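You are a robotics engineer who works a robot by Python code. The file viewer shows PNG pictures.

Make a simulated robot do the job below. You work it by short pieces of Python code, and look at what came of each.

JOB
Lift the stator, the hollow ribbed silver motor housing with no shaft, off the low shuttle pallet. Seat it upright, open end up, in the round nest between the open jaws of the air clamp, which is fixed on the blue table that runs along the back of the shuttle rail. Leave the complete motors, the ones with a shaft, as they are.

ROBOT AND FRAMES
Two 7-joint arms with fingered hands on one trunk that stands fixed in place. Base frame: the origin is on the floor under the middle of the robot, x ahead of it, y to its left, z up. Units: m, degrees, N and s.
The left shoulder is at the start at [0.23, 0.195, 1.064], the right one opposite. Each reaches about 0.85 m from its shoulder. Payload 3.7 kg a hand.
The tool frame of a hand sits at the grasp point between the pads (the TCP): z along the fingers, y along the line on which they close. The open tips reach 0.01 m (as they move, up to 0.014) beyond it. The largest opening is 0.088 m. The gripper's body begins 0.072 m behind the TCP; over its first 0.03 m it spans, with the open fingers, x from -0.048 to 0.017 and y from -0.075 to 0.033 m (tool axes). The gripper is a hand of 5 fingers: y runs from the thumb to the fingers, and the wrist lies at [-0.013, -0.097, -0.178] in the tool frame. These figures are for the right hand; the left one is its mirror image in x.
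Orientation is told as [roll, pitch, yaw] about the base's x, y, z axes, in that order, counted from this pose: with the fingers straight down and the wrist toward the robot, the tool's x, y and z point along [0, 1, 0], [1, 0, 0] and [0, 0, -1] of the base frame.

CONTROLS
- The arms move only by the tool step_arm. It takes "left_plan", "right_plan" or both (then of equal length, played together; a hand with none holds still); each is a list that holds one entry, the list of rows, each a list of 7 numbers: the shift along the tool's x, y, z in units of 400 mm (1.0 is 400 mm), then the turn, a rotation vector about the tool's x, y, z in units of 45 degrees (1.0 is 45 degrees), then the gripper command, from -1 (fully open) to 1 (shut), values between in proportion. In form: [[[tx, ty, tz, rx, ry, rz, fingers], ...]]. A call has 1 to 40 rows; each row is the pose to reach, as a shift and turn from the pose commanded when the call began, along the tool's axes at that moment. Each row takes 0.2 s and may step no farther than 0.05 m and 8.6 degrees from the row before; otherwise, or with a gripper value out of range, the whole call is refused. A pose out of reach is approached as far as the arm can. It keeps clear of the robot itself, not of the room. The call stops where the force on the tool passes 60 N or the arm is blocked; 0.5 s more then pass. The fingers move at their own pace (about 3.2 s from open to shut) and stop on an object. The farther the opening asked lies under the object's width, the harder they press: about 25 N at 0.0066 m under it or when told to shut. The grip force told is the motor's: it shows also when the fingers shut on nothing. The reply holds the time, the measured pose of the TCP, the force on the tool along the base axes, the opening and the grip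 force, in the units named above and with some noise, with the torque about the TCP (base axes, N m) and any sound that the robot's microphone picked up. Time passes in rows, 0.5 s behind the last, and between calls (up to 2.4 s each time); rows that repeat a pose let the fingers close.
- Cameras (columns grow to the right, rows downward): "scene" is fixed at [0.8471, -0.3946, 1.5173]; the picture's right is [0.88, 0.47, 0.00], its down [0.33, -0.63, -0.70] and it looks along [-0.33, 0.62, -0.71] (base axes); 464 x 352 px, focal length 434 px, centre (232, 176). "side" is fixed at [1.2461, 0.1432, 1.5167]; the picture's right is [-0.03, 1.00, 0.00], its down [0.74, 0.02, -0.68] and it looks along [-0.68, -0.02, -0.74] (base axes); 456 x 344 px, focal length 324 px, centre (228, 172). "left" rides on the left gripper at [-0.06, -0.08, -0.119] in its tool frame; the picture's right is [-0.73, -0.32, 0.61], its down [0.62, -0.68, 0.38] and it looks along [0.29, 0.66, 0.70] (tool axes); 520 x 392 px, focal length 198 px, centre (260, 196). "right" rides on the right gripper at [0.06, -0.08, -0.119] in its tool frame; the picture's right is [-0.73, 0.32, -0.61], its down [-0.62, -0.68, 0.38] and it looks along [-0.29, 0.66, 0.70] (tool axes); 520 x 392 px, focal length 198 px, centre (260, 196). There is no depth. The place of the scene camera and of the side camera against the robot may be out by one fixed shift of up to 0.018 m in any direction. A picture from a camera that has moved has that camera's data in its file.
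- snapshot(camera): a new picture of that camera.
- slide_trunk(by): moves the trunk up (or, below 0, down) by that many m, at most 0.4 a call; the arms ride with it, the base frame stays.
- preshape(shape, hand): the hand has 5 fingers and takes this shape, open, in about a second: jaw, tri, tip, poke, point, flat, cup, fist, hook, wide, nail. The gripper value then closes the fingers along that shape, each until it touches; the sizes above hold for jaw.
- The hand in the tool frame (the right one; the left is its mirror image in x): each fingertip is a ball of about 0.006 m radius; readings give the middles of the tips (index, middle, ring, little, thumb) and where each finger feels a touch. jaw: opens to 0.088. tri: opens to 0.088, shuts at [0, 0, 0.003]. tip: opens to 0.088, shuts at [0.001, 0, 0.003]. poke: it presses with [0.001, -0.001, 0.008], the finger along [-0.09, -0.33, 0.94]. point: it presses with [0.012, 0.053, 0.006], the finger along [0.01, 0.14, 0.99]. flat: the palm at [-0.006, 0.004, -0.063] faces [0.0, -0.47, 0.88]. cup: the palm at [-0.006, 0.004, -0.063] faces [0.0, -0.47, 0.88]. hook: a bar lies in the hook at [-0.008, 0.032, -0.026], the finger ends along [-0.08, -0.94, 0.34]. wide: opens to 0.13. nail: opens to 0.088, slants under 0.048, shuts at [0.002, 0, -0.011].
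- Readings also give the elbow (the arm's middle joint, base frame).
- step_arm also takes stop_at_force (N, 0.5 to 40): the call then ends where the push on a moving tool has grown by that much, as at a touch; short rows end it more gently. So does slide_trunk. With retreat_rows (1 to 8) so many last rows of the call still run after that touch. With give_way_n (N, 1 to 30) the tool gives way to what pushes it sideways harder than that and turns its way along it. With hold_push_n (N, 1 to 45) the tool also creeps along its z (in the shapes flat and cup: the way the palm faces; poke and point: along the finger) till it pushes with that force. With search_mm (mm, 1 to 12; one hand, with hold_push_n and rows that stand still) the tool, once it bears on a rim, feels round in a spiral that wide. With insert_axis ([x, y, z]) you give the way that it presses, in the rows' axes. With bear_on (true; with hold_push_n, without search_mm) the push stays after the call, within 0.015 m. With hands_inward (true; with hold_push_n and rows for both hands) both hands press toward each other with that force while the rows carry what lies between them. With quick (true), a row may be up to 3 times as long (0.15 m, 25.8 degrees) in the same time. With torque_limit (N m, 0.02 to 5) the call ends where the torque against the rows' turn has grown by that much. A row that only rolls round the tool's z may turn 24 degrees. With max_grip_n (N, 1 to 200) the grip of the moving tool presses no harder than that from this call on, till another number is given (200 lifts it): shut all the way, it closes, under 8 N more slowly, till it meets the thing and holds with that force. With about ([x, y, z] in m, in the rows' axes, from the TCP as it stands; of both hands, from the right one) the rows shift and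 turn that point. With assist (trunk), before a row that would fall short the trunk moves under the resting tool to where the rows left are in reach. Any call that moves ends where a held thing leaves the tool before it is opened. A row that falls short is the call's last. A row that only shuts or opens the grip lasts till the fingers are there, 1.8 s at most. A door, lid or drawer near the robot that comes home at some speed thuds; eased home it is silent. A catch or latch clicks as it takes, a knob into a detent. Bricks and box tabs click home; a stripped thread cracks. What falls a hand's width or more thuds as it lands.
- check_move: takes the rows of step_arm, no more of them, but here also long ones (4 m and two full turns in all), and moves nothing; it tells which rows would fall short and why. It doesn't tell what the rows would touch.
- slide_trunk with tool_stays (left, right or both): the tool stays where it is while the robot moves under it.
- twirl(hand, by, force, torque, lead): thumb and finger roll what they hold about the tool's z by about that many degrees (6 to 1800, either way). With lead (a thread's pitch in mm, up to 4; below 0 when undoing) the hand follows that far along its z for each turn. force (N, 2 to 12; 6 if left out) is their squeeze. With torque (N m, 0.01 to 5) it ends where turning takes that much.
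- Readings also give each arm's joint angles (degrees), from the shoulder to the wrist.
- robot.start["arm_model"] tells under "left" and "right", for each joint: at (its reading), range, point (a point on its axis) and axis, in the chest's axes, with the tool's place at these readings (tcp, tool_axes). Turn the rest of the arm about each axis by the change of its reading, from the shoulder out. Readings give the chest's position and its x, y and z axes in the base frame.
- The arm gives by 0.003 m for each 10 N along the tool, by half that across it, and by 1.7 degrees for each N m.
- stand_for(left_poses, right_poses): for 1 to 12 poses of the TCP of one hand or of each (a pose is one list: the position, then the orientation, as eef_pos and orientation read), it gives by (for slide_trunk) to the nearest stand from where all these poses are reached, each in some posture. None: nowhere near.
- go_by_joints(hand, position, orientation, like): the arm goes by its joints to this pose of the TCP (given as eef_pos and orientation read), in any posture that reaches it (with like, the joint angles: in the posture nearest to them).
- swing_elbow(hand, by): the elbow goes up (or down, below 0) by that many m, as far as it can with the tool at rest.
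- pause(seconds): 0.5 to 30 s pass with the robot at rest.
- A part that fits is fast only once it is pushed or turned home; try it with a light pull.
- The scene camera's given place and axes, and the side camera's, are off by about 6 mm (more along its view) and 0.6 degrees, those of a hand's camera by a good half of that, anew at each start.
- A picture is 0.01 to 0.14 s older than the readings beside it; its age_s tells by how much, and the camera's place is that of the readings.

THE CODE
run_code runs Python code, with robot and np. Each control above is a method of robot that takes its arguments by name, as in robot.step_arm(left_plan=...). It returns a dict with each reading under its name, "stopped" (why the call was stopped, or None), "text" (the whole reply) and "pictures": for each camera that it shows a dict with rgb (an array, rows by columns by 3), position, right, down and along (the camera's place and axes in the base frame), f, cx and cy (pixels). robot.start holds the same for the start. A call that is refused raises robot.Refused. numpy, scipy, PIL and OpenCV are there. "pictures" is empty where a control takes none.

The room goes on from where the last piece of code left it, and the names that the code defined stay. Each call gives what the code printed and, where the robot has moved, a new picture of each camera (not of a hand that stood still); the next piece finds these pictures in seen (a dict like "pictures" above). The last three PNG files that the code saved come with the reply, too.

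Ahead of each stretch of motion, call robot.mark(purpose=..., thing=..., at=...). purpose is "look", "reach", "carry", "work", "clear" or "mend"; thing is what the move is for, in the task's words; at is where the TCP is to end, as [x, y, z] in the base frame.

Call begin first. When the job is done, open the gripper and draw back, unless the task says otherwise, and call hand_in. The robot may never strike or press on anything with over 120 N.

Request:
begin()

```text
The code runs in /workdir/runs/start0.
clock: 0.0
left_eef_pos: [0.3331, 0.5196, 0.951]
left_orientation: [-0.1, 0.0, 0.0]
left_wrist_force: [-0.9, -0.1, -0.5]
left_moment: [-0.01, -0.01, -0.02]
left_opening: 0.0875
left_gripper_force: 0.1
left_shape: jaw
left_fingertips: [[-0.005, 0.0489, 0.0008], [0.0091, 0.0497, 0.0029], [0.0235, 0.0494, 0.0], [0.0359, 0.0485, -0.0162], [-0.0005, -0.0495, 0.0013]]
left_joint angles: [-32.7, 35.8, 101.5, 126.4, 102.0, -82.4, -17.1]
left_elbow: [-0.0093, 0.4125, 0.9847]
right_eef_pos: [0.7929, -0.3377, 0.828]
right_orientation: [0.0, 0.0, 0.0]
right_wrist_force: [-0.4, 0.6, 0.5]
right_moment: [0.03, -0.04, -0.03]
right_opening: 0.0874
right_gripper_force: 0.1
right_shape: jaw
right_fingertips: [[0.0049, 0.0486, 0.0024], [-0.0093, 0.0498, 0.0031], [-0.0233, 0.0508, 0.0003], [-0.0355, 0.0486, -0.0156], [0.0003, -0.0499, 0.0013]]
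right_joint angles: [86.4, 51.9, -38.3, 90.1, 50.3, -71.3, 23.9]
right_elbow: [0.4097, -0.4451, 0.9368]
trunk travel left (down, up): [-0.092, 0.323]
chest position: [0.2144, 0.0, 1.0764]
chest axes: [[0.7891, 0.0003, -0.6143], [-0.0004, 1.0, 0.0], [0.6143, 0.0002, 0.7891]]
at 0 s; pictures: scene, right, left, side
```

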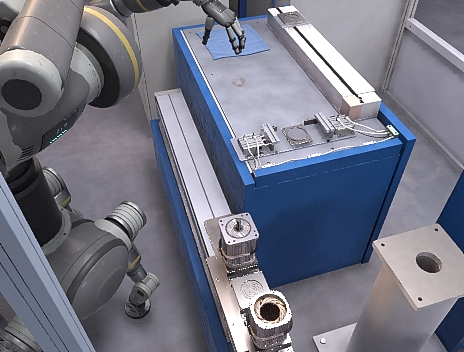

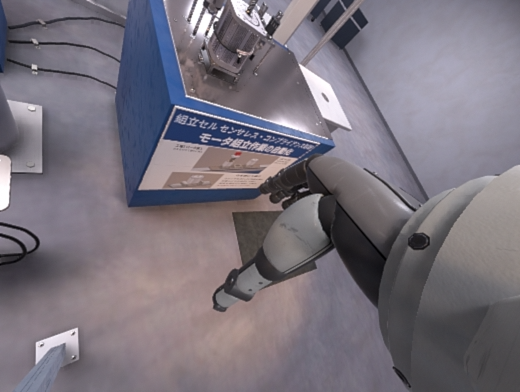

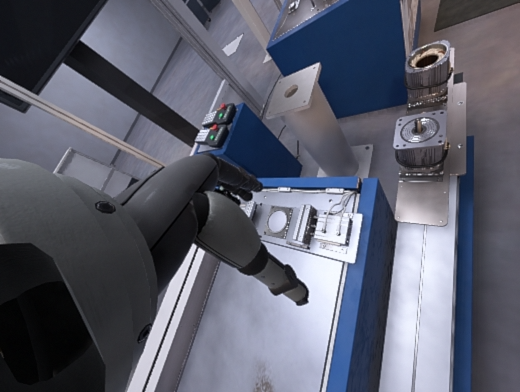

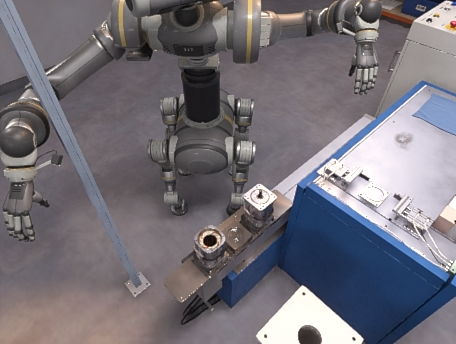

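```python
from PIL import Image
import json
S=robot.start
print(S.keys())
for k,p in S['pictures'].items():
    print(k,{a:(np.round(b,4).tolist() if a!='rgb' else b.shape) for a,b in p.items()})
print(S['arm_model'])
def crop(p,box,s,name):
    im=Image.fromarray(np.asarray(p['rgb']).astype(np.uint8)).crop(box)
    im=im.resize((int(im.width*s),int(im.height*s)),Image.BICUBIC); im.save(name)
P=S['pictures']
crop(P['scene'],(190,190,330,352),6,'a.png')
crop(P['scene'],(220,90,420,190),6,'b.png')
crop(P['side'],(150,150,456,320),4,'c.png')
```

```text
dict_keys(['stopped', 'text', 'clock', 'left_eef_pos', 'left_orientation', 'left_wrist_force', 'left_moment', 'left_opening', 'left_gripper_force', 'left_shape', 'left_fingertips', 'left_joint angles', 'left_elbow', 'right_eef_pos', 'right_orientation', 'right_wrist_force', 'right_moment', 'right_opening', 'right_gripper_force', 'right_shape', 'right_fingertips', 'right_joint angles', 'right_elbow', 'trunk travel left (down, up)', 'chest position', 'chest axes', 'pictures', 'arm_model'])
scene {'position': [0.8471, -0.3946, 1.5173], 'right': [0.8831, 0.4691, 0.0], 'down': [0.334, -0.6288, -0.7022], 'along': [-0.3294, 0.6201, -0.712], 'f': 434.3, 'cx': 232.0, 'cy': 176.0, 'age_s': 0.026, 'rgb': (352, 464, 3)}
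right {'position': [0.7135, -0.2791, 0.9479], 'right': [0.3224, -0.7256, 0.6079], 'down': [-0.6819, -0.6235, -0.3825], 'along': [0.6565, -0.2913, -0.6957], 'f': 198.3, 'cx': 260.0, 'cy': 196.0, 'age_s': 0.032, 'rgb': (392, 520, 3)}
left {'position': [0.2537, 0.4594, 1.0696], 'right': [-0.3211, -0.7263, -0.6077], 'down': [-0.6812, 0.623, -0.3845], 'along': [0.6579, 0.2905, -0.6948], 'f': 198.3, 'cx': 260.0, 'cy': 196.0, 'age_s': 0.017, 'rgb': (392, 520, 3)}
side {'position': [1.2461, 0.1432, 1.5167], 'right': [-0.0266, 0.9996, 0.0], 'down': [0.7358, 0.0196, -0.6769], 'along': [-0.6766, -0.018, -0.7361], 'f': 323.6, 'cx': 228.0, 'cy': 172.0, 'age_s': 0.03, 'rgb': (344, 456, 3)}
{'left': {'at': [-32.66, 35.83, 101.45, 126.43, 102.03, -82.39, -17.11], 'range': [[-66.0, 170.0], [-23.0, 147.0], [-147.0, 147.0], [2.0, 144.0], [-164.0, 164.0], [-115.0, 115.0], [-172.0, 172.0]], 'point': [[0.02, 0.125, 0.0], [0.02, 0.195, 0.0], [-0.0237, 0.2534, -0.0681], [-0.1213, 0.4137, -0.2094], [-0.0925, 0.4706, -0.1289], [-0.0143, 0.5316, 0.055], [0.0388, 0.5316, 0.0407]], 'axis': [[0.0, -1.0, 0.0], [0.8419, 0.0, -0.5396], [0.4375, -0.5854, 0.6826], [0.8879, 0.1609, -0.431], [-0.3744, -0.2917, -0.8802], [0.0764, -0.9557, 0.2842], [-0.9656, 0.0002, 0.2602]], 'slides': [False, False, False, False, False, False, False], 'tcp': [0.1714, 0.5189, -0.0258], 'tool_axes': [[0.0001, 1.0, -0.0002], [0.7889, 0.0001, 0.6145], [0.6145, -0.0002, -0.7889]]}, 'right': {'at': [86.37, 51.94, -38.27, 90.06, 50.33, -71.29, 23.89], 'range': [[-66.0, 170.0], [-23.0, 147.0], [-147.0, 147.0], [2.0, 144.0], [-164.0, 164.0], [-115.0, 115.0], [-172.0, 172.0]], 'point': [[0.02, -0.125, 0.0], [0.02, -0.195, 0.0], [0.0814, -0.2736, -0.0039], [0.2408, -0.4456, 0.0096], [0.312, -0.4316, 0.0824], [0.4239, -0.3517, 0.2397],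 [0.477, -0.3517, 0.2253]], 'axis': [[0.0, -1.0, 0.0], [-0.0633, 0.0, -0.998], [0.6152, -0.7874, -0.039], [-0.5777, -0.484, 0.6572], [0.5358, 0.3826, 0.7527], [0.1052, -0.9147, 0.3901], [0.9654, -0.0002, -0.2608]], 'slides': [False, False, False, False, False, False, False], 'tcp': [0.6096, -0.3391, 0.1588], 'tool_axes': [[0.0005, 1.0, 0.0008], [0.7893, -0.0009, 0.6141], [0.6141, 0.0004, -0.7893]]}}
at 0 s; pictures: a.png, b.png, c.png
```

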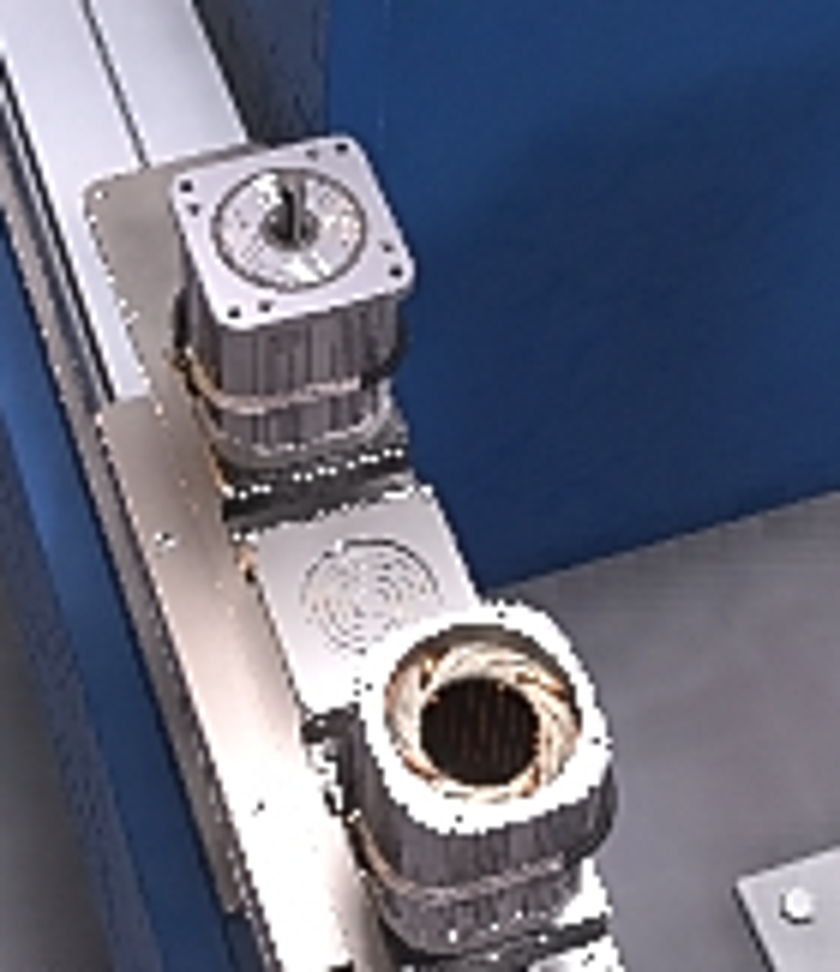

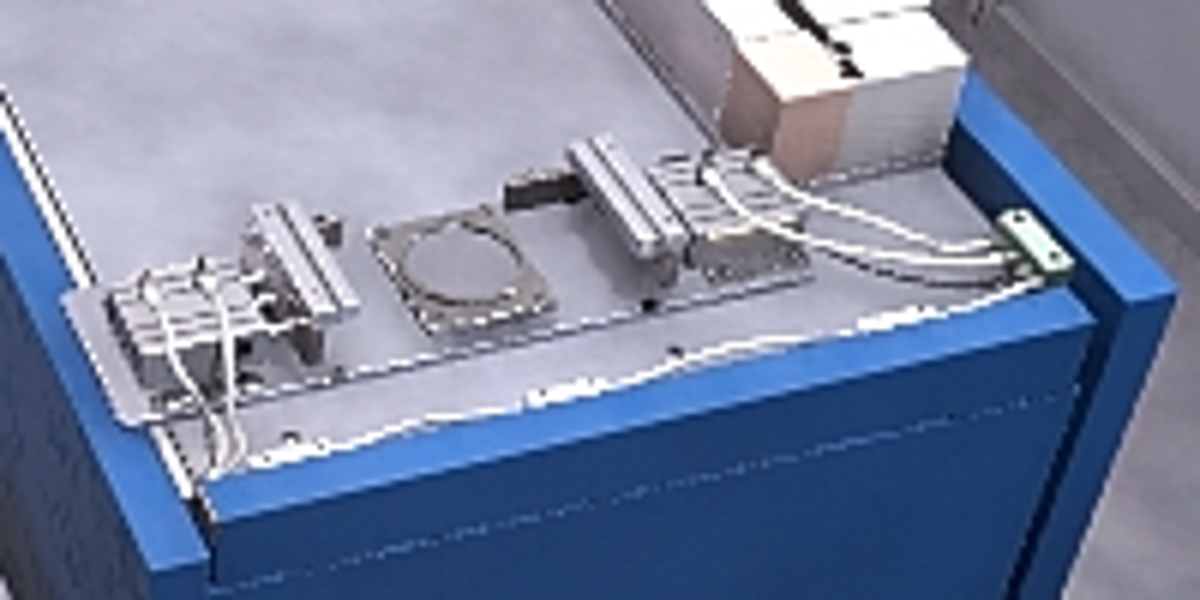

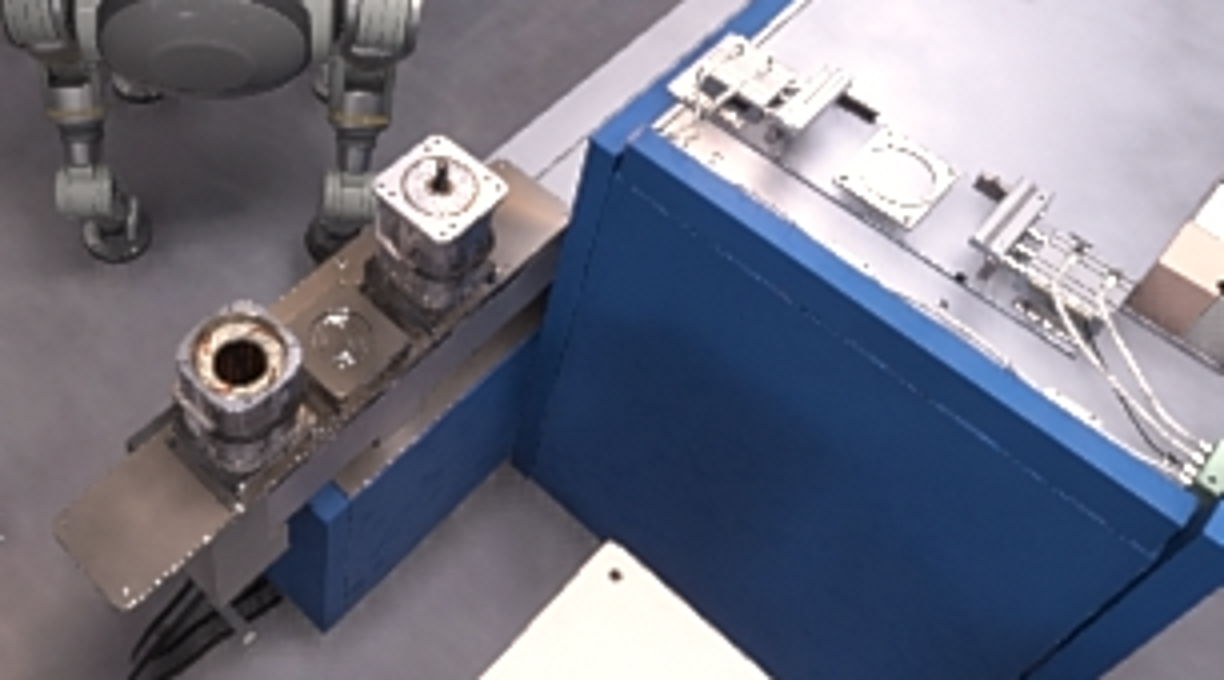

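```python
def avg(cam,n=8):
    ims=[];
    for i in range(n):
        r=robot.snapshot(camera=cam); p=r['pictures'][cam]; ims.append(np.asarray(p['rgb']).astype(float))
    p=dict(p); p['rgb']=np.mean(ims,0).round().astype(np.uint8); return p
A={c:avg(c,5) for c in ['scene','side','left']}
print(robot.snapshot(camera='scene')['text'])
crop(A['left'],(380,20,480,200),6,'a.png')
crop(A['left'],(230,170,380,270),8,'b.png')
crop(A['side'],(180,175,290,285),9,'c.png')
```

```text
taken
at 0 s; pictures: a.png, b.png, c.png
```

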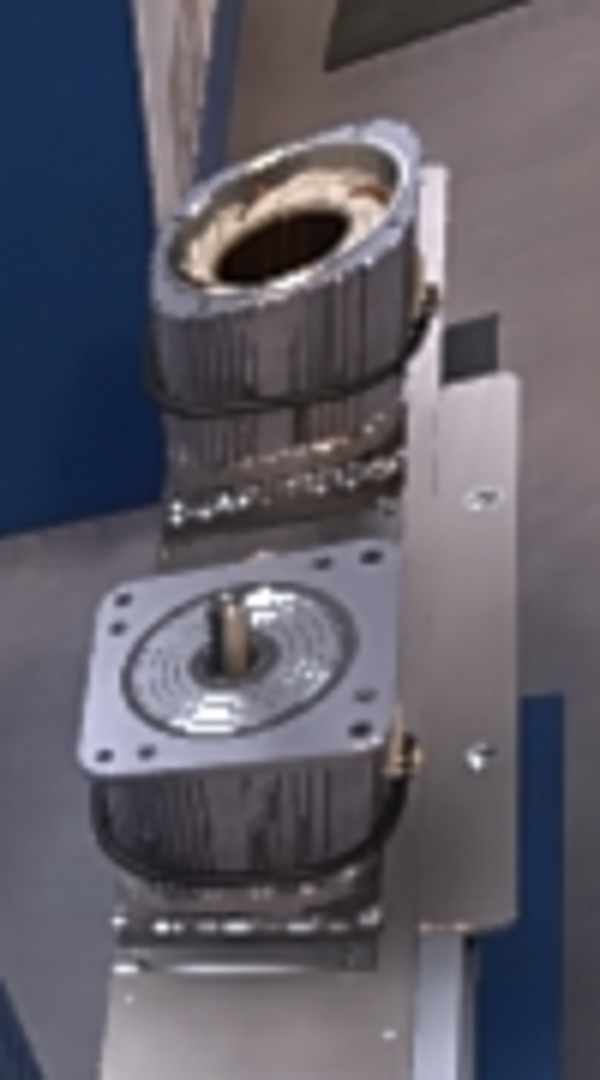

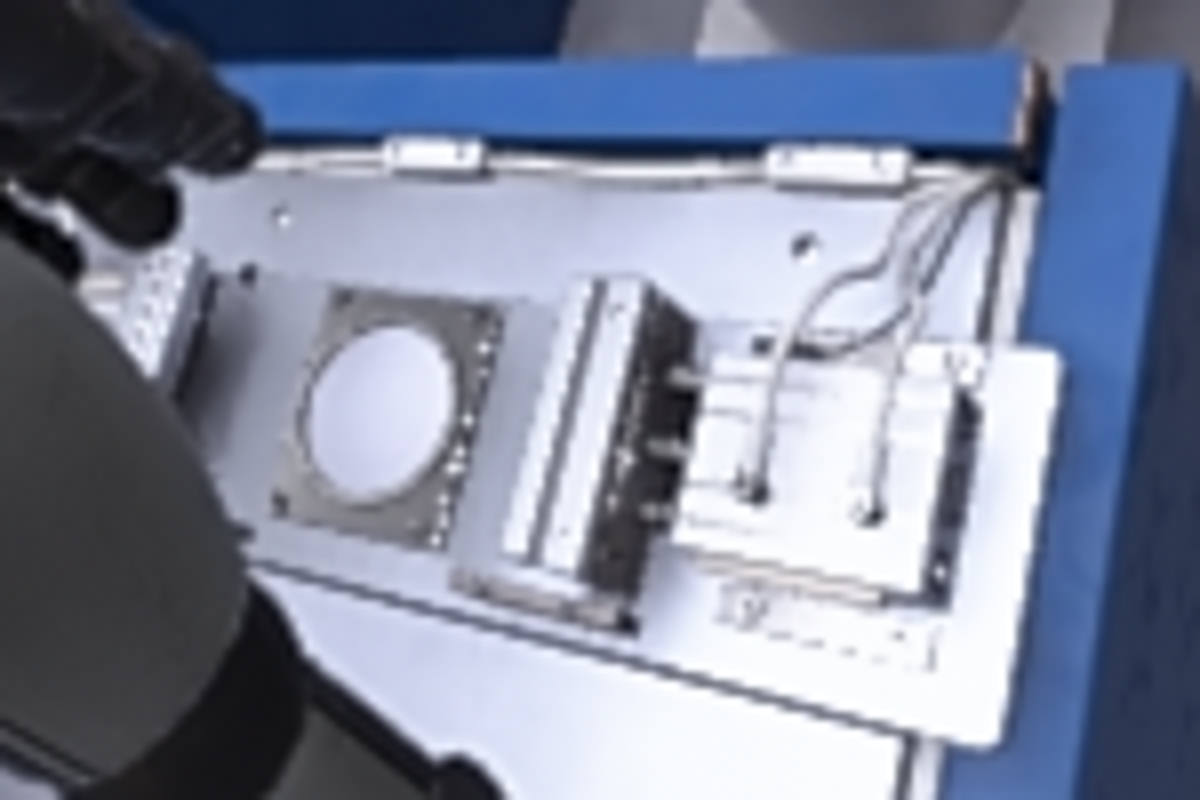

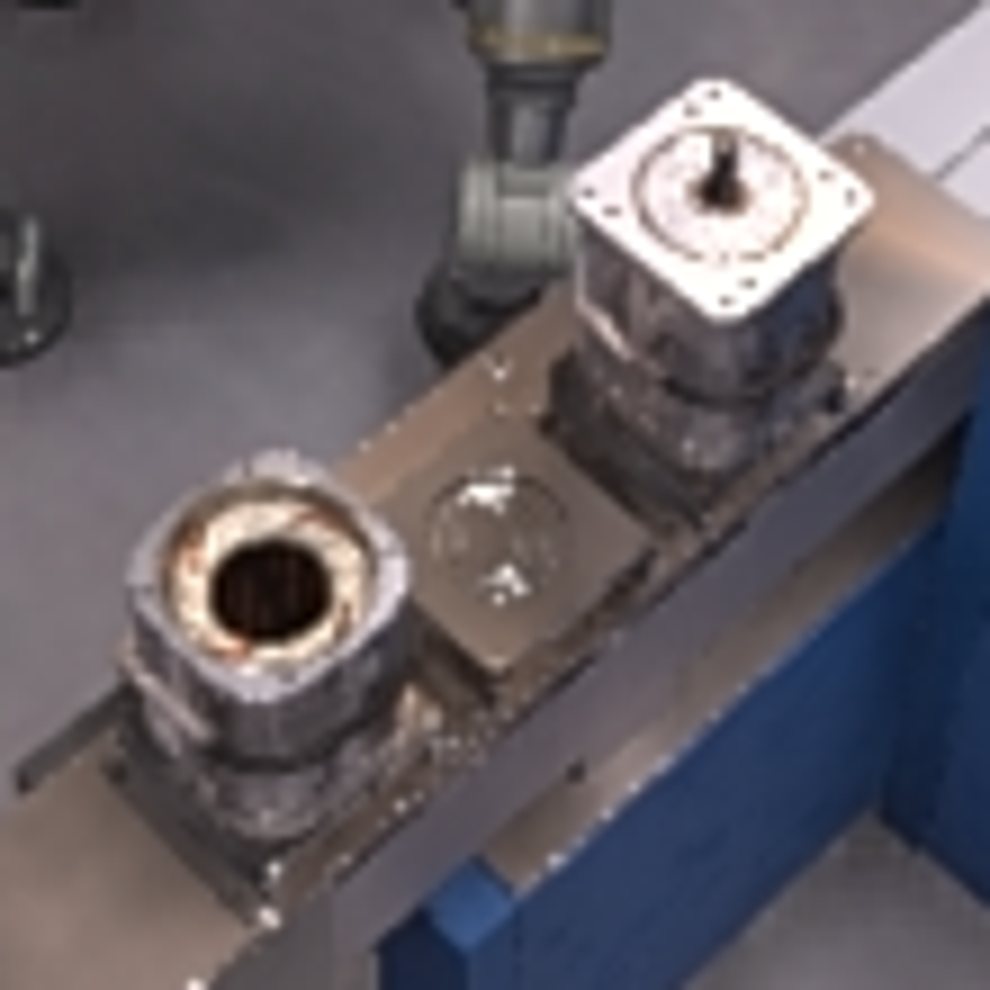

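```python
np.set_printoptions(precision=4,suppress=True,linewidth=150)
def ray(p,u,v):
    d=np.array(p['along'])+np.array(p['right'])*(u-p['cx'])/p['f']+np.array(p['down'])*(v-p['cy'])/p['f']
    return np.array(p['position'],float),d/np.linalg.norm(d)
def proj(p,X):
    d=np.asarray(X,float)-np.array(p['position'])
    z=d@np.array(p['along'])
    return np.stack([p['cx']+p['f']*(d@np.array(p['right']))/z,p['cy']+p['f']*(d@np.array(p['down']))/z],-1)
def tri(obs):
    M=np.zeros((3,3));b=np.zeros(3)
    for p,u,v in obs:
        o,d=ray(p,u,v);Q=np.eye(3)-np.outer(d,d);M+=Q;b+=Q@o
    X=np.linalg.solve(M,b)
    return X,[np.round(proj(p,X)-[u,v],1).tolist() for p,u,v in obs]
def onz(p,u,v,z):
    o,d=ray(p,u,v);return o+d*(z-o[2])/d[2]
sc,sd,lf=A['scene'],A['side'],A['left']
F={'stator':[(270.5,308.8),(210,239.3),(427.2,56.2)],
'motor':[(238.5,228.3),(260,196.7),(420,130)],
'nest':[(297,133.8),(374.3,193.8),(277.3,221.9)],
'm1':[(190+187/6,190+187/6),(180+714/9,175+92/9),(380+360/6,20+730/6)],
'm2':[(190+342/6,190+148/6),(180+851/9,175+196/9),(380+104/6,20+755/6)],
'm3':[(190+396/6,190+271/6),(180+727/9,175+301/9),(380+123/6,20+599/6)],
'm4':[(190+234/6,190+313/6),(180+589/9,175+192/9),(380+372/6,20+556/6)],
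'screw':[(220+649/6,90+304/6),(150+960/4,150+277/4),(230+248/8,170+272/8)],
}
for k,f in F.items():
    o=[(c,*x) for c,x in zip([sc,sd,lf],f)]
    print(k,tri(o),tri(o[:2])[0])
crop(sc,(240,285,300,352),14,'a.png')
crop(sc,(255,105,345,160),13,'b.png')
crop(sd,(335,160,425,230),13,'c.png')
```

```text
stator (array([0.697 , 0.0715, 0.5933]), [[-1.0, 0.4], [0.5, 0.2], [-0.4, -0.4]]) [0.6996 0.0705 0.5989]
motor (array([0.5287, 0.238 , 0.6056]), [[-0.6, -0.8], [-0.1, 0.7], [0.1, -0.3]]) [0.5301 0.2369 0.6081]
nest (array([0.5377, 0.6229, 0.6489]), [[0.6, -0.6], [-1.0, 0.2], [-0.1, 0.5]]) [0.5336 0.6284 0.6428]
m1 (array([0.4773, 0.2382, 0.6066]), [[-0.3, -1.1], [0.1, 1.0], [1.5, -0.6]]) [0.4782 0.2362 0.6092]
m2 (array([0.529 , 0.2899, 0.6072]), [[-0.2, -0.9], [-0.0, 0.8], [0.8, -0.3]]) [0.5292 0.2886 0.6084]
m3 (array([0.5807, 0.2389, 0.6069]), [[-0.2, -0.7], [0.0, 0.6], [0.6, -0.3]]) [0.581  0.2378 0.6082]
m4 (array([0.529 , 0.1868, 0.6063]), [[-0.2, -0.7], [0.1, 0.7], [1.0, -0.5]]) [0.5296 0.1853 0.6084]
screw (array([0.6328, 0.6498, 0.6379]), [[1.0, -0.5], [-1.3, -0.1], [-0.2, 0.6]]) [0.6278 0.6584 0.6288]
at 0 s; pictures: a.png, b.png, c.png
```

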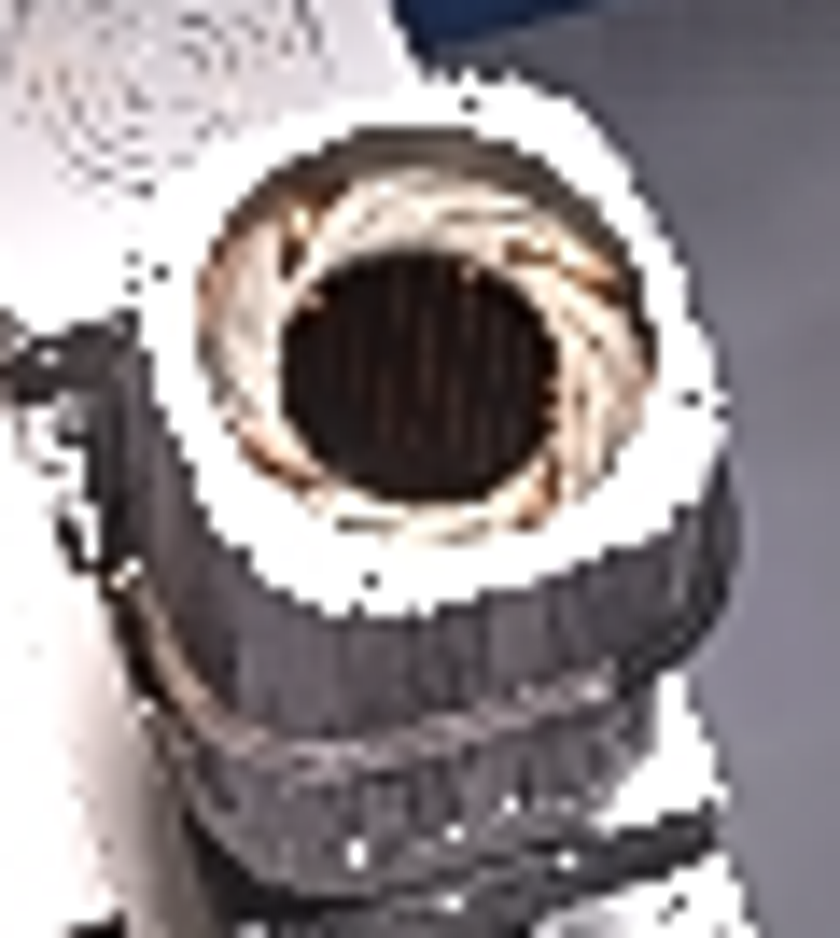

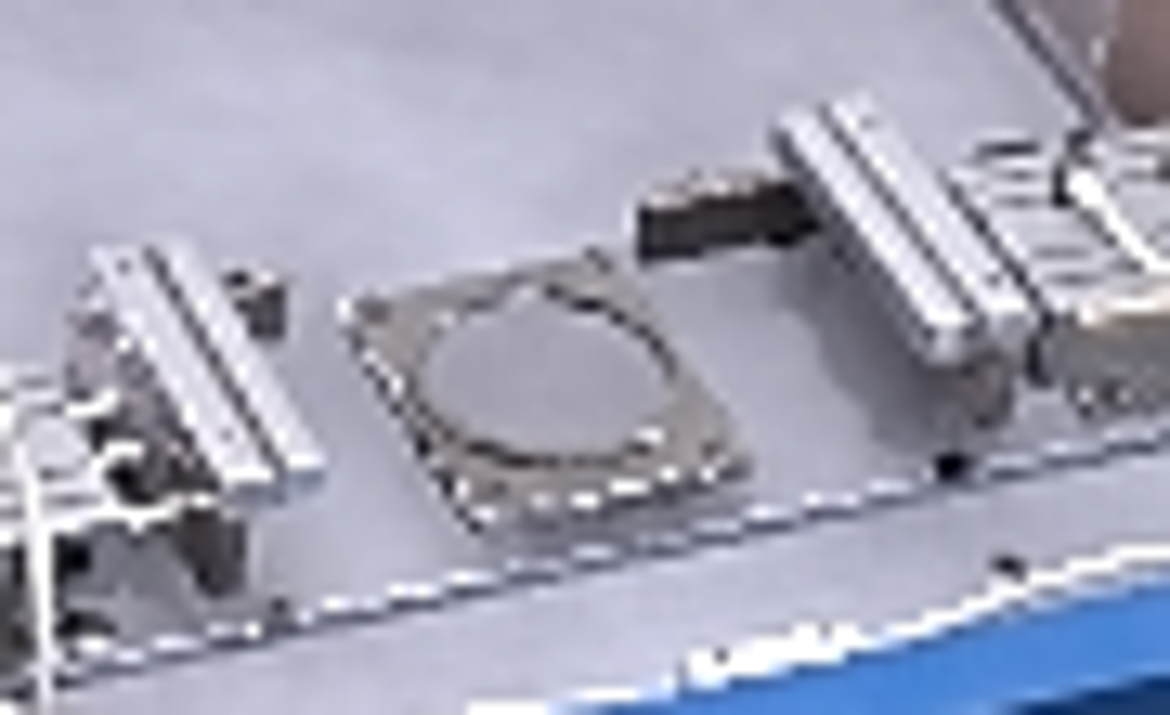

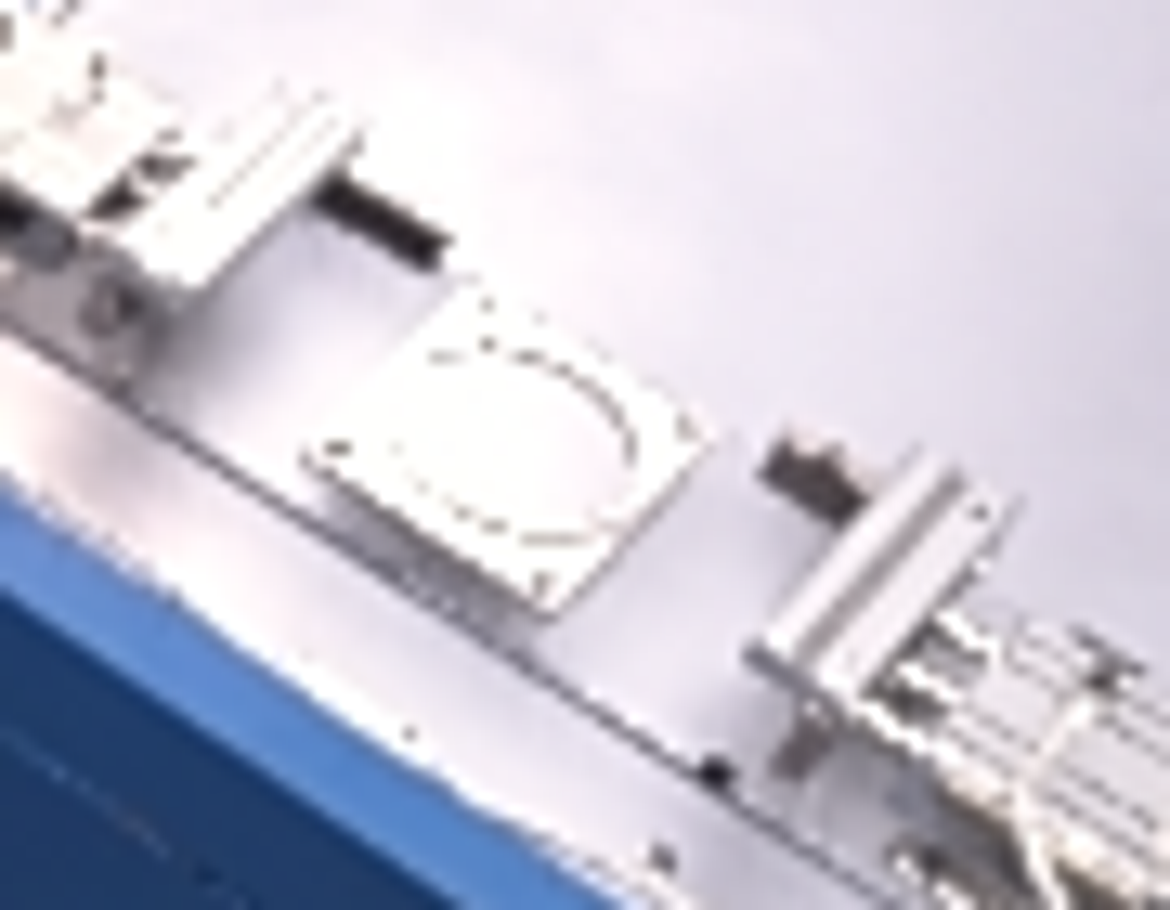

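```python
import cv2
from PIL import ImageDraw
def rect(p,c,z,half=0.08,res=0.00033,ang=0,grid=0.01):
    n=int(2*half/res)
    a=(np.arange(n)+.5)*res-half
    U,V=np.meshgrid(a,-a)
    ca,sa=np.cos(np.radians(ang)),np.sin(np.radians(ang))
    X=np.stack([c[0]+U*ca-V*sa,c[1]+U*sa+V*ca,np.full_like(U,z)],-1)
    uv=proj(p,X)-0.5
    im=cv2.remap(np.asarray(p['rgb']).astype(np.uint8),uv[...,0].astype(np.float32),uv[...,1].astype(np.float32),cv2.INTER_CUBIC)
    im=Image.fromarray(im);d=ImageDraw.Draw(im)
    for g in np.arange(-int(half/grid),int(half/grid)+1):
        for h in np.arange(-int(half/grid),int(half/grid)+1):
            x=(g*grid+half)/res;y=(h*grid+half)/res
            d.ellipse([x-1,y-1,x+1,y+1],fill=(255,0,0) if g==0 or h==0 else (0,200,0))
    return im
def hcat(ims,name):
    W=sum(i.width for i in ims);H=max(i.height for i in ims);o=Image.new('RGB',(W,H));x=0
    for i in ims:o.paste(i,(x,0));x+=i.width
    o.save(name)
hcat([rect(p,(0.697,0.0715),0.595,0.07,0.00028,45) for p in (sc,sd,lf)],'a.png')
hcat([rect(p,(0.5377,0.6229),0.649,0.07,0.00028,45) for p in (sc,sd,lf)],'b.png')
hcat([rect(p,(0.5377,0.6229),0.69,0.15,0.0006,45) for p in (sc,sd,lf)],'c.png')
# empty seat
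print(tri([(sc,190+370/6,190+598/6),(sd,180+502/9,175+535/9)]))
```

```text
(array([0.6138, 0.1538, 0.4898]), [[-0.3, -0.7], [-0.3, 0.5]])
at 0 s; pictures: a.png, b.png, c.png
```

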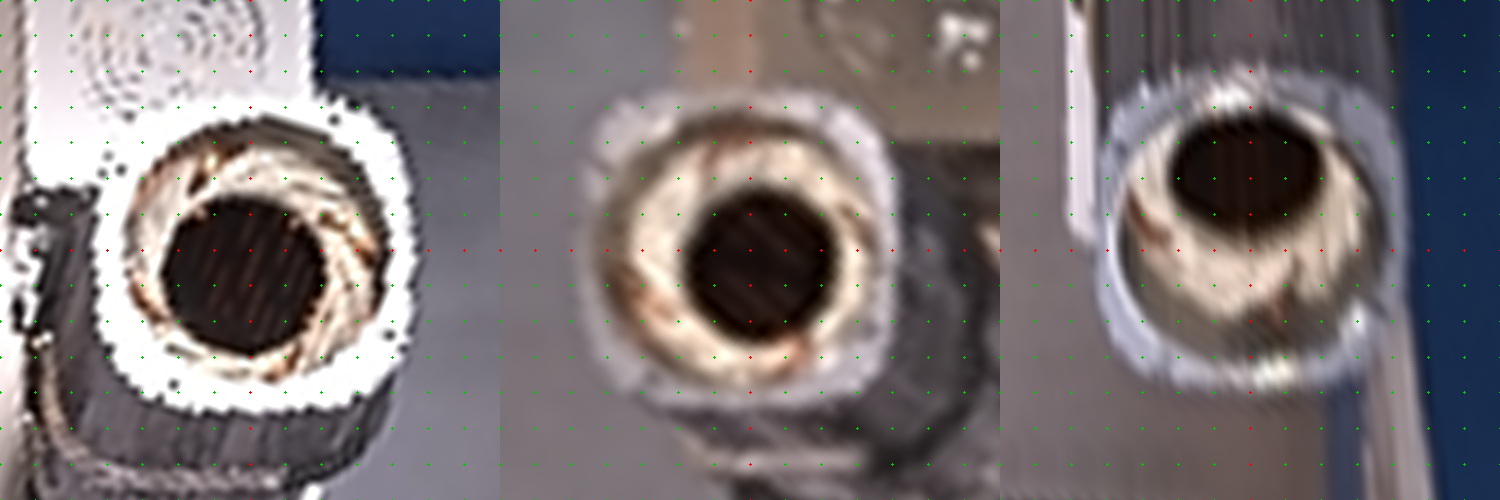

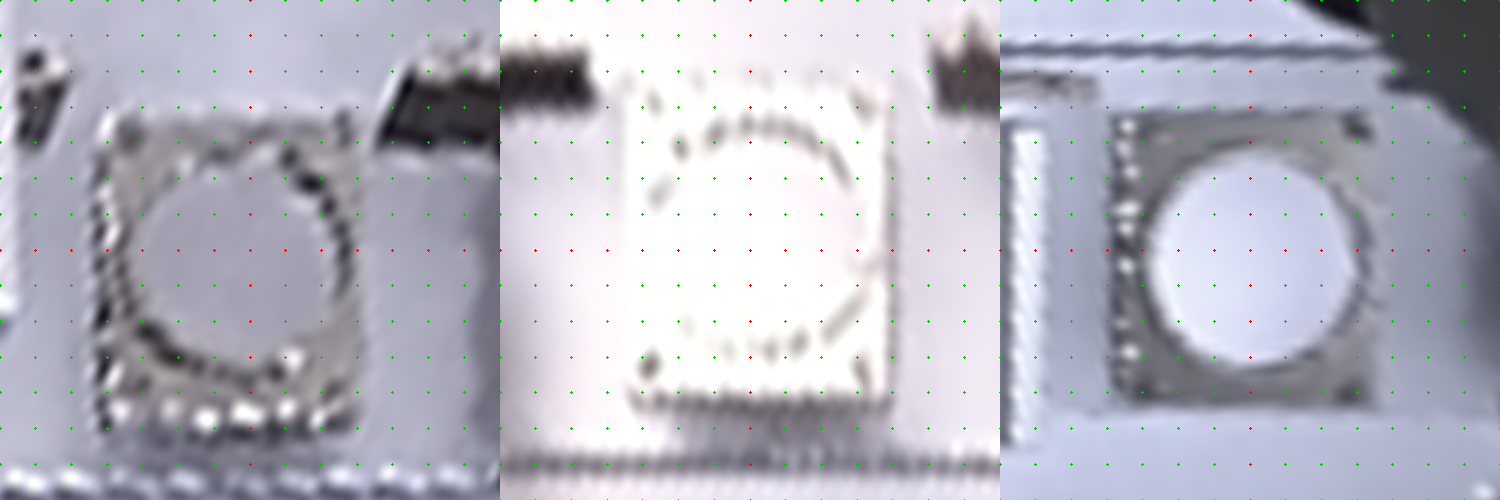

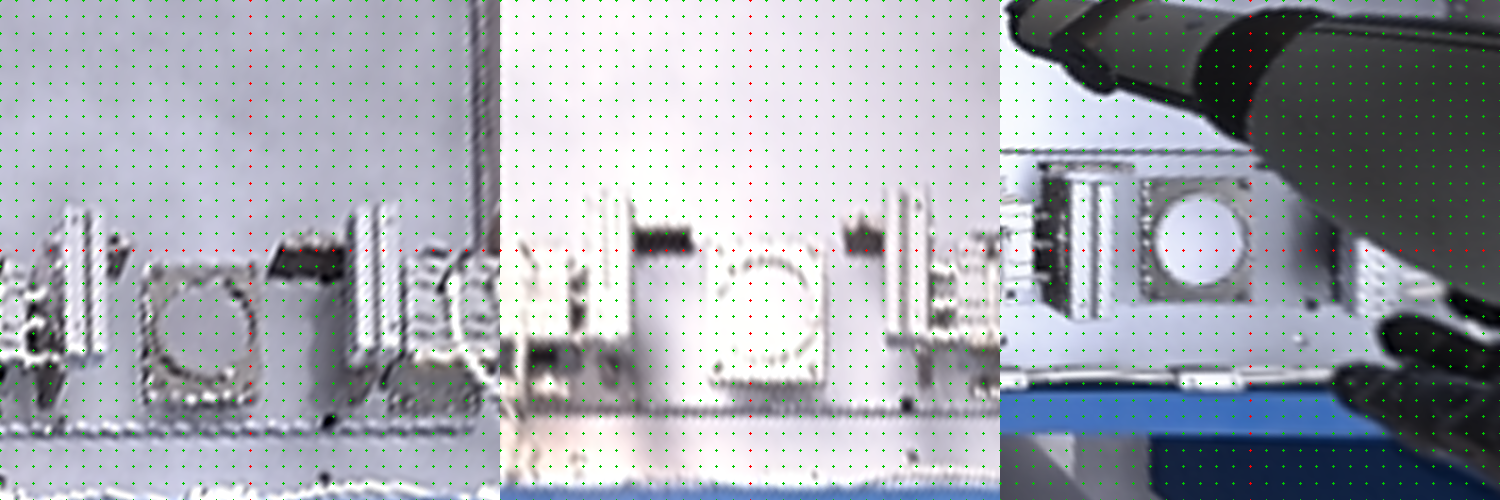

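```python
from scipy.spatial.transform import Rotation as Rot, Slerp
R0=np.array([[0,1,0],[1,0,0],[0,0,-1]],float).T
def RR(o): return Rot.from_euler('xyz',o,degrees=True).as_matrix()@R0
def rows_for(p0,Ra,poses,grips):
    rows=[]
    for (p,R),g in zip(poses,grips):
        t=Ra.T@(np.asarray(p)-p0)/0.4
        r=Rot.from_matrix(Ra.T@R).as_rotvec()/np.radians(45)
        rows.append([*map(float,t),*map(float,r),float(g)])
    return rows
p0=np.array(S['left_eef_pos']);Ra=RR(S['left_orientation'])
for y1,y2 in [(-45,45),(-45,-45),(45,45),(45,135)]:
    ps=[[0.697,0.0715,0.68,0,0,y1],[0.697,0.0715,0.568,0,0,y1],[0.68,0.09,0.8,0,0,y1],[0.538,0.623,0.83,0,0,y2],[0.538,0.623,0.725,0,0,y2]]
    print(y1,y2,robot.stand_for(left_poses=ps)['text'])
    print(robot.check_move(left_plan=[rows_for(p0,Ra,[(p[:3],RR(p[3:])) for p in ps],[-1]*5)])['text'])
crop(sc,(180,0,270,70),10,'a.png')
crop(sd,(310,0,410,110),8,'b.png')
crop(lf,(0,0,520,392),2.5,'c.png')
```

```text
-45 45 by: 0.0
left hand would fall short: row 1 (row 1: joint 4 at its end (1 is at the shoulder); short by 0.44 m and 31.0 degrees; another posture of the arm reaches the last pose; with assist the robot looks for a place from which the rows are in reach)
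left fingertips at the last pose, as now bent (base frame): [[0.577, 0.654, 0.723], [0.568, 0.664, 0.722], [0.558, 0.674, 0.725], [0.547, 0.682, 0.741], [0.503, 0.587, 0.724]]
-45 -45 by: 0.0
left hand would fall short: row 1 (row 1: joint 4 at its end (1 is at the shoulder); short by 0.44 m and 31.0 degrees; another posture of the arm reaches the last pose; with assist the robot looks for a place from which the rows are in reach)
left fingertips at the last pose, as now bent (base frame): [[0.57, 0.585, 0.723], [0.58, 0.594, 0.722], [0.59, 0.604, 0.725], [0.598, 0.614, 0.741], [0.503, 0.658, 0.724]]
45 45 by: 0.0
left hand would fall short: row 1, 2, 3, 4 (row 1: joint 4 at its end (1 is at the shoulder); short by 0.53 m and 38.0 degrees; another posture of the arm reaches the last pose; with assist the robot looks for a place from which the rows are in reach)
left fingertips at the last pose, as now bent (base frame): [[0.577, 0.654, 0.723], [0.568, 0.664, 0.722], [0.558, 0.674, 0.725], [0.547, 0.682, 0.741], [0.503, 0.587, 0.724]]
45 135 by: 0.0
left hand would fall short: row 1, 2, 3, 4 (row 1: joint 4 at its end (1 is at the shoulder); short by 0.53 m and 38.0 degrees; another posture of the arm reaches the last pose; with assist the robot looks for a place from which the rows are in reach)
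left fingertips at the last pose, as now bent (base frame): [[0.508, 0.661, 0.723], [0.497, 0.652, 0.722], [0.487, 0.642, 0.725], [0.479, 0.631, 0.741], [0.574, 0.587, 0.724]]
at 0 s; pictures: scene, side, a.png, b.png, c.png
```

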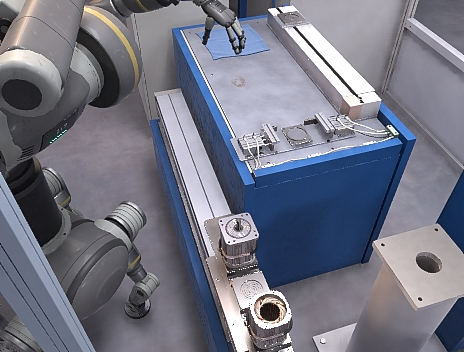

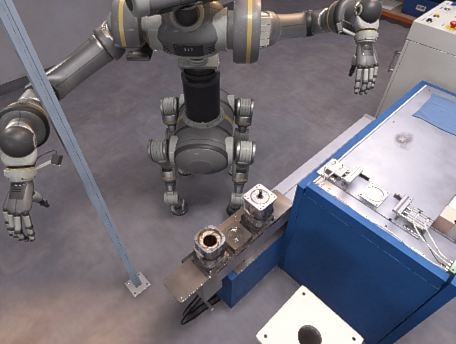

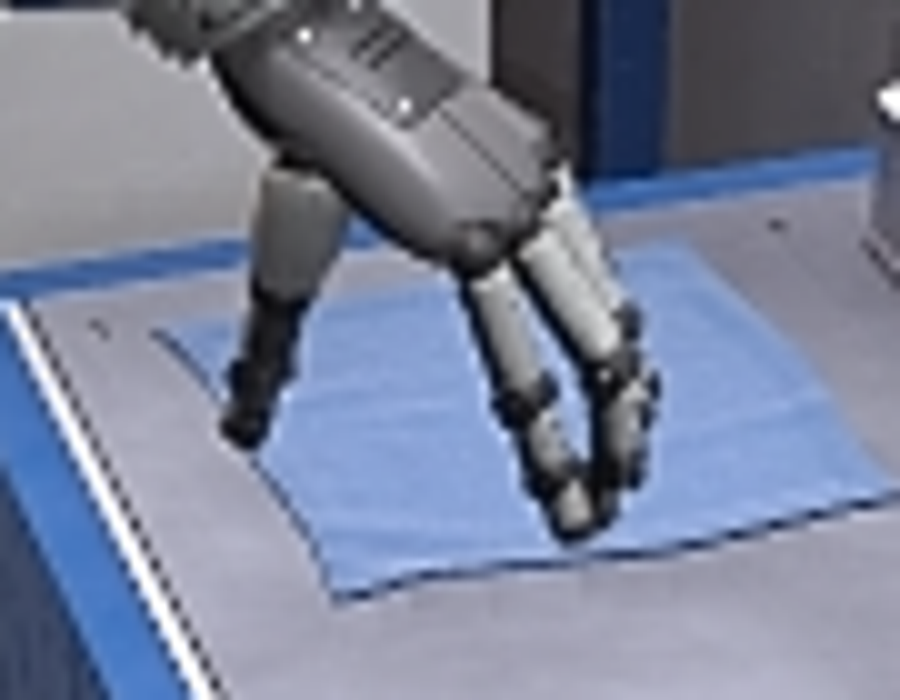

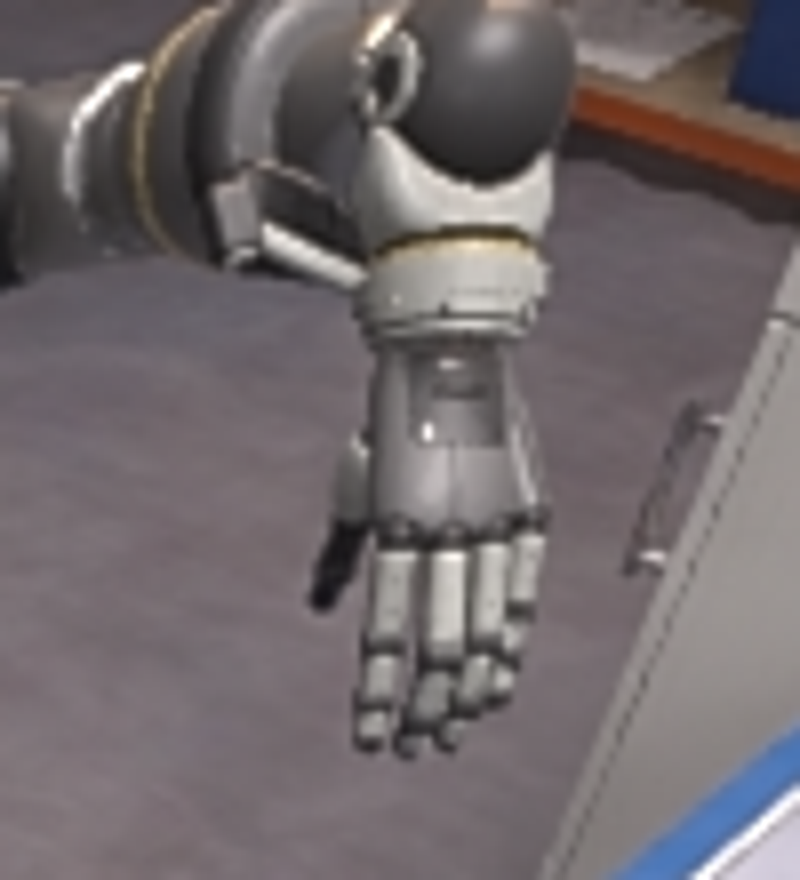

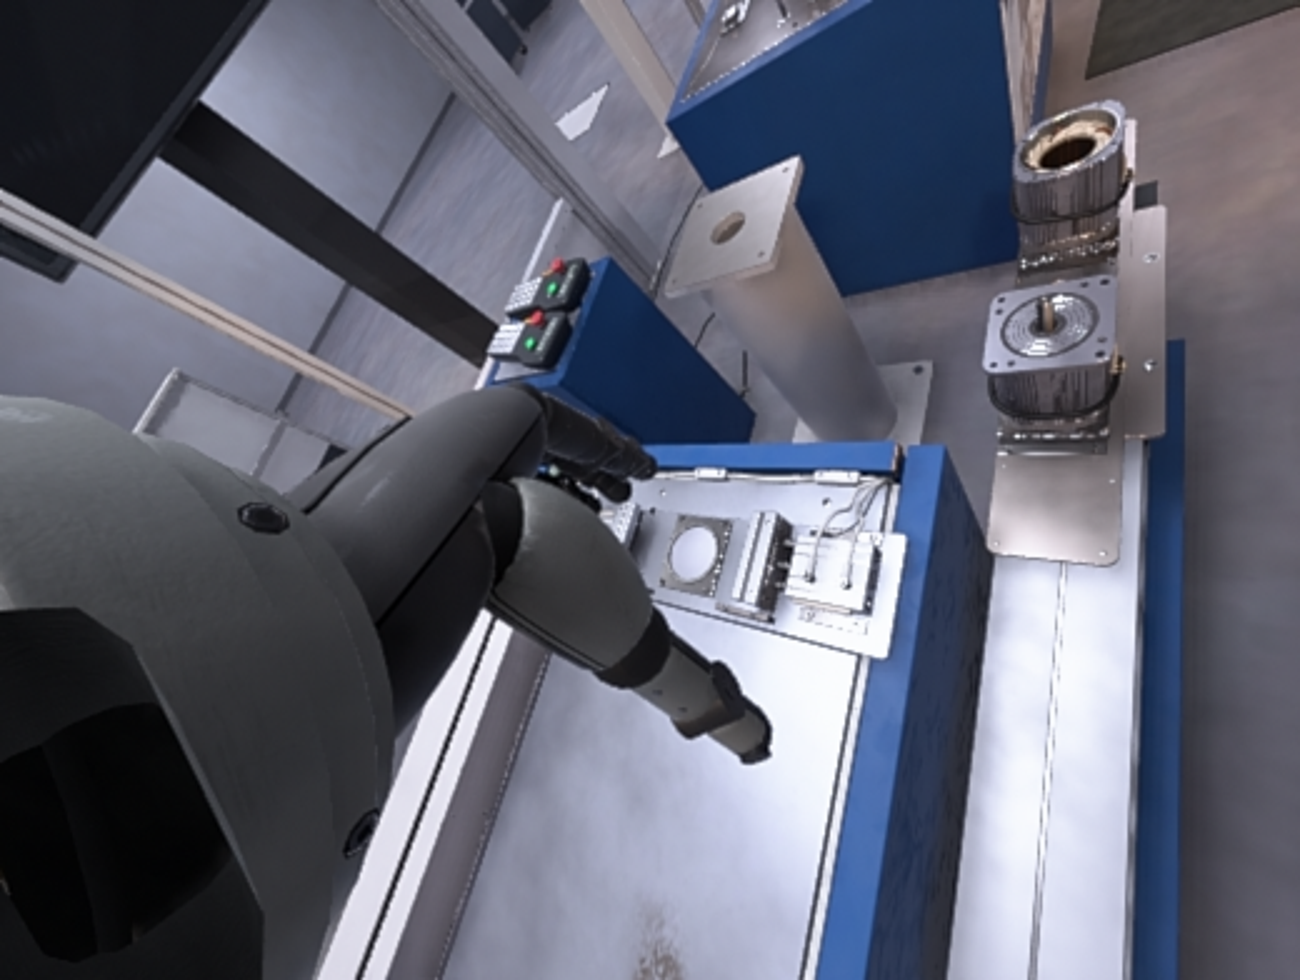

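```python
def bez(C,t):
    C=[np.asarray(c,float) for c in C]
    while len(C)>1: C=[a*(1-t)+b*t for a,b in zip(C[:-1],C[1:])]
    return C[0]
def path(C,Ra,Rb,n,r0=0,r1=1,ease=(1,1)):
    ts=np.linspace(0,1,400);pts=np.array([bez(C,t) for t in ts])
    L=np.r_[0,np.cumsum(np.linalg.norm(np.diff(pts,axis=0),axis=1))]
    k=np.arange(n)+.5;m=max(1,n/4)
    v=np.ones(n)
    if ease[0]: v=np.minimum(v,np.sin(np.minimum(k/m,1)*np.pi/2))
    if ease[1]: v=np.minimum(v,np.sin(np.minimum((n-k)/m,1)*np.pi/2))
    s=np.cumsum(v)/v.sum()
    sl=Slerp([0,1],Rot.from_matrix([Ra,Rb]))
    out=[]
    for x in s:
        p=np.array([np.interp(x*L[-1],L,pts[:,i]) for i in range(3)])
        out.append((p,sl(float(np.clip((x-r0)/(r1-r0),0,1))).as_matrix()))
    return out
def maxstep(p0,Ra,ps):
    a=[(p0,Ra)]+ps
    return max(np.linalg.norm(y[0]-x[0]) for x,y in zip(a,a[1:])),max(np.degrees(Rot.from_matrix(x[1].T@y[1]).magnitude()) for x,y in zip(a,a[1:]))
Rg=RR([0,0,-45])
print(Rg)
pre=np.array([0.694,0.0685,0.66])
ap=path([p0,[0.56,0.50,0.86],[0.694,0.0685,0.85],pre],Ra,Rg,22)
print(maxstep(p0,Ra,ap))
print(robot.check_move(left_plan=[rows_for(p0,Ra,ap,[-1]*len(ap))])['text'])
g=np.array([0.694,0.0685,0.565])
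for y2 in (45,-45):
    Rp=RR([0,0,y2])
    car=path([g+[0,0,0.06],g+[0,0,0.30],[0.62,0.40,0.87],[0.538,0.623,0.83]],Rg,Rp,14)
    al=ap+[(g,Rg)]+car+[(np.array([0.538,0.623,0.72]),Rp)]
    print(y2,robot.check_move(left_plan=[rows_for(p0,Ra,al,[-1]*len(al))])['text'])
```

```text
[[ 0.7071  0.7071  0.    ]
 [ 0.7071 -0.7071  0.    ]
 [ 0.      0.     -1.    ]]
(np.float64(0.03903433724047824), np.float64(2.496306577805865))
every row is in reach
left fingertips at the last pose, as now bent (base frame): [[0.726, 0.03, 0.657], [0.736, 0.039, 0.656], [0.746, 0.049, 0.659], [0.754, 0.06, 0.675], [0.659, 0.104, 0.658]]
45 left hand would fall short: row 23, 24 (row 23: joint 1, 2 at its end (1 is at the shoulder); short by 0.046 m and 0.0 degrees; another posture of the arm reaches the last pose; with assist the robot looks for a place from which the rows are in reach)
left fingertips at the last pose, as now bent (base frame): [[0.577, 0.654, 0.718], [0.568, 0.664, 0.717], [0.558, 0.674, 0.72], [0.547, 0.682, 0.736], [0.503, 0.587, 0.719]]
-45 left hand would fall short: row 23, 24 (row 23: joint 1, 2 at its end (1 is at the shoulder); short by 0.046 m and 0.0 degrees; another posture of the arm reaches the last pose; with assist the robot looks for a place from which the rows are in reach)
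left fingertips at the last pose, as now bent (base frame): [[0.57, 0.585, 0.718], [0.58, 0.594, 0.717], [0.59, 0.604, 0.72], [0.598, 0.614, 0.736], [0.503, 0.658, 0.719]]
at 0 s; pictures: scene, side
```

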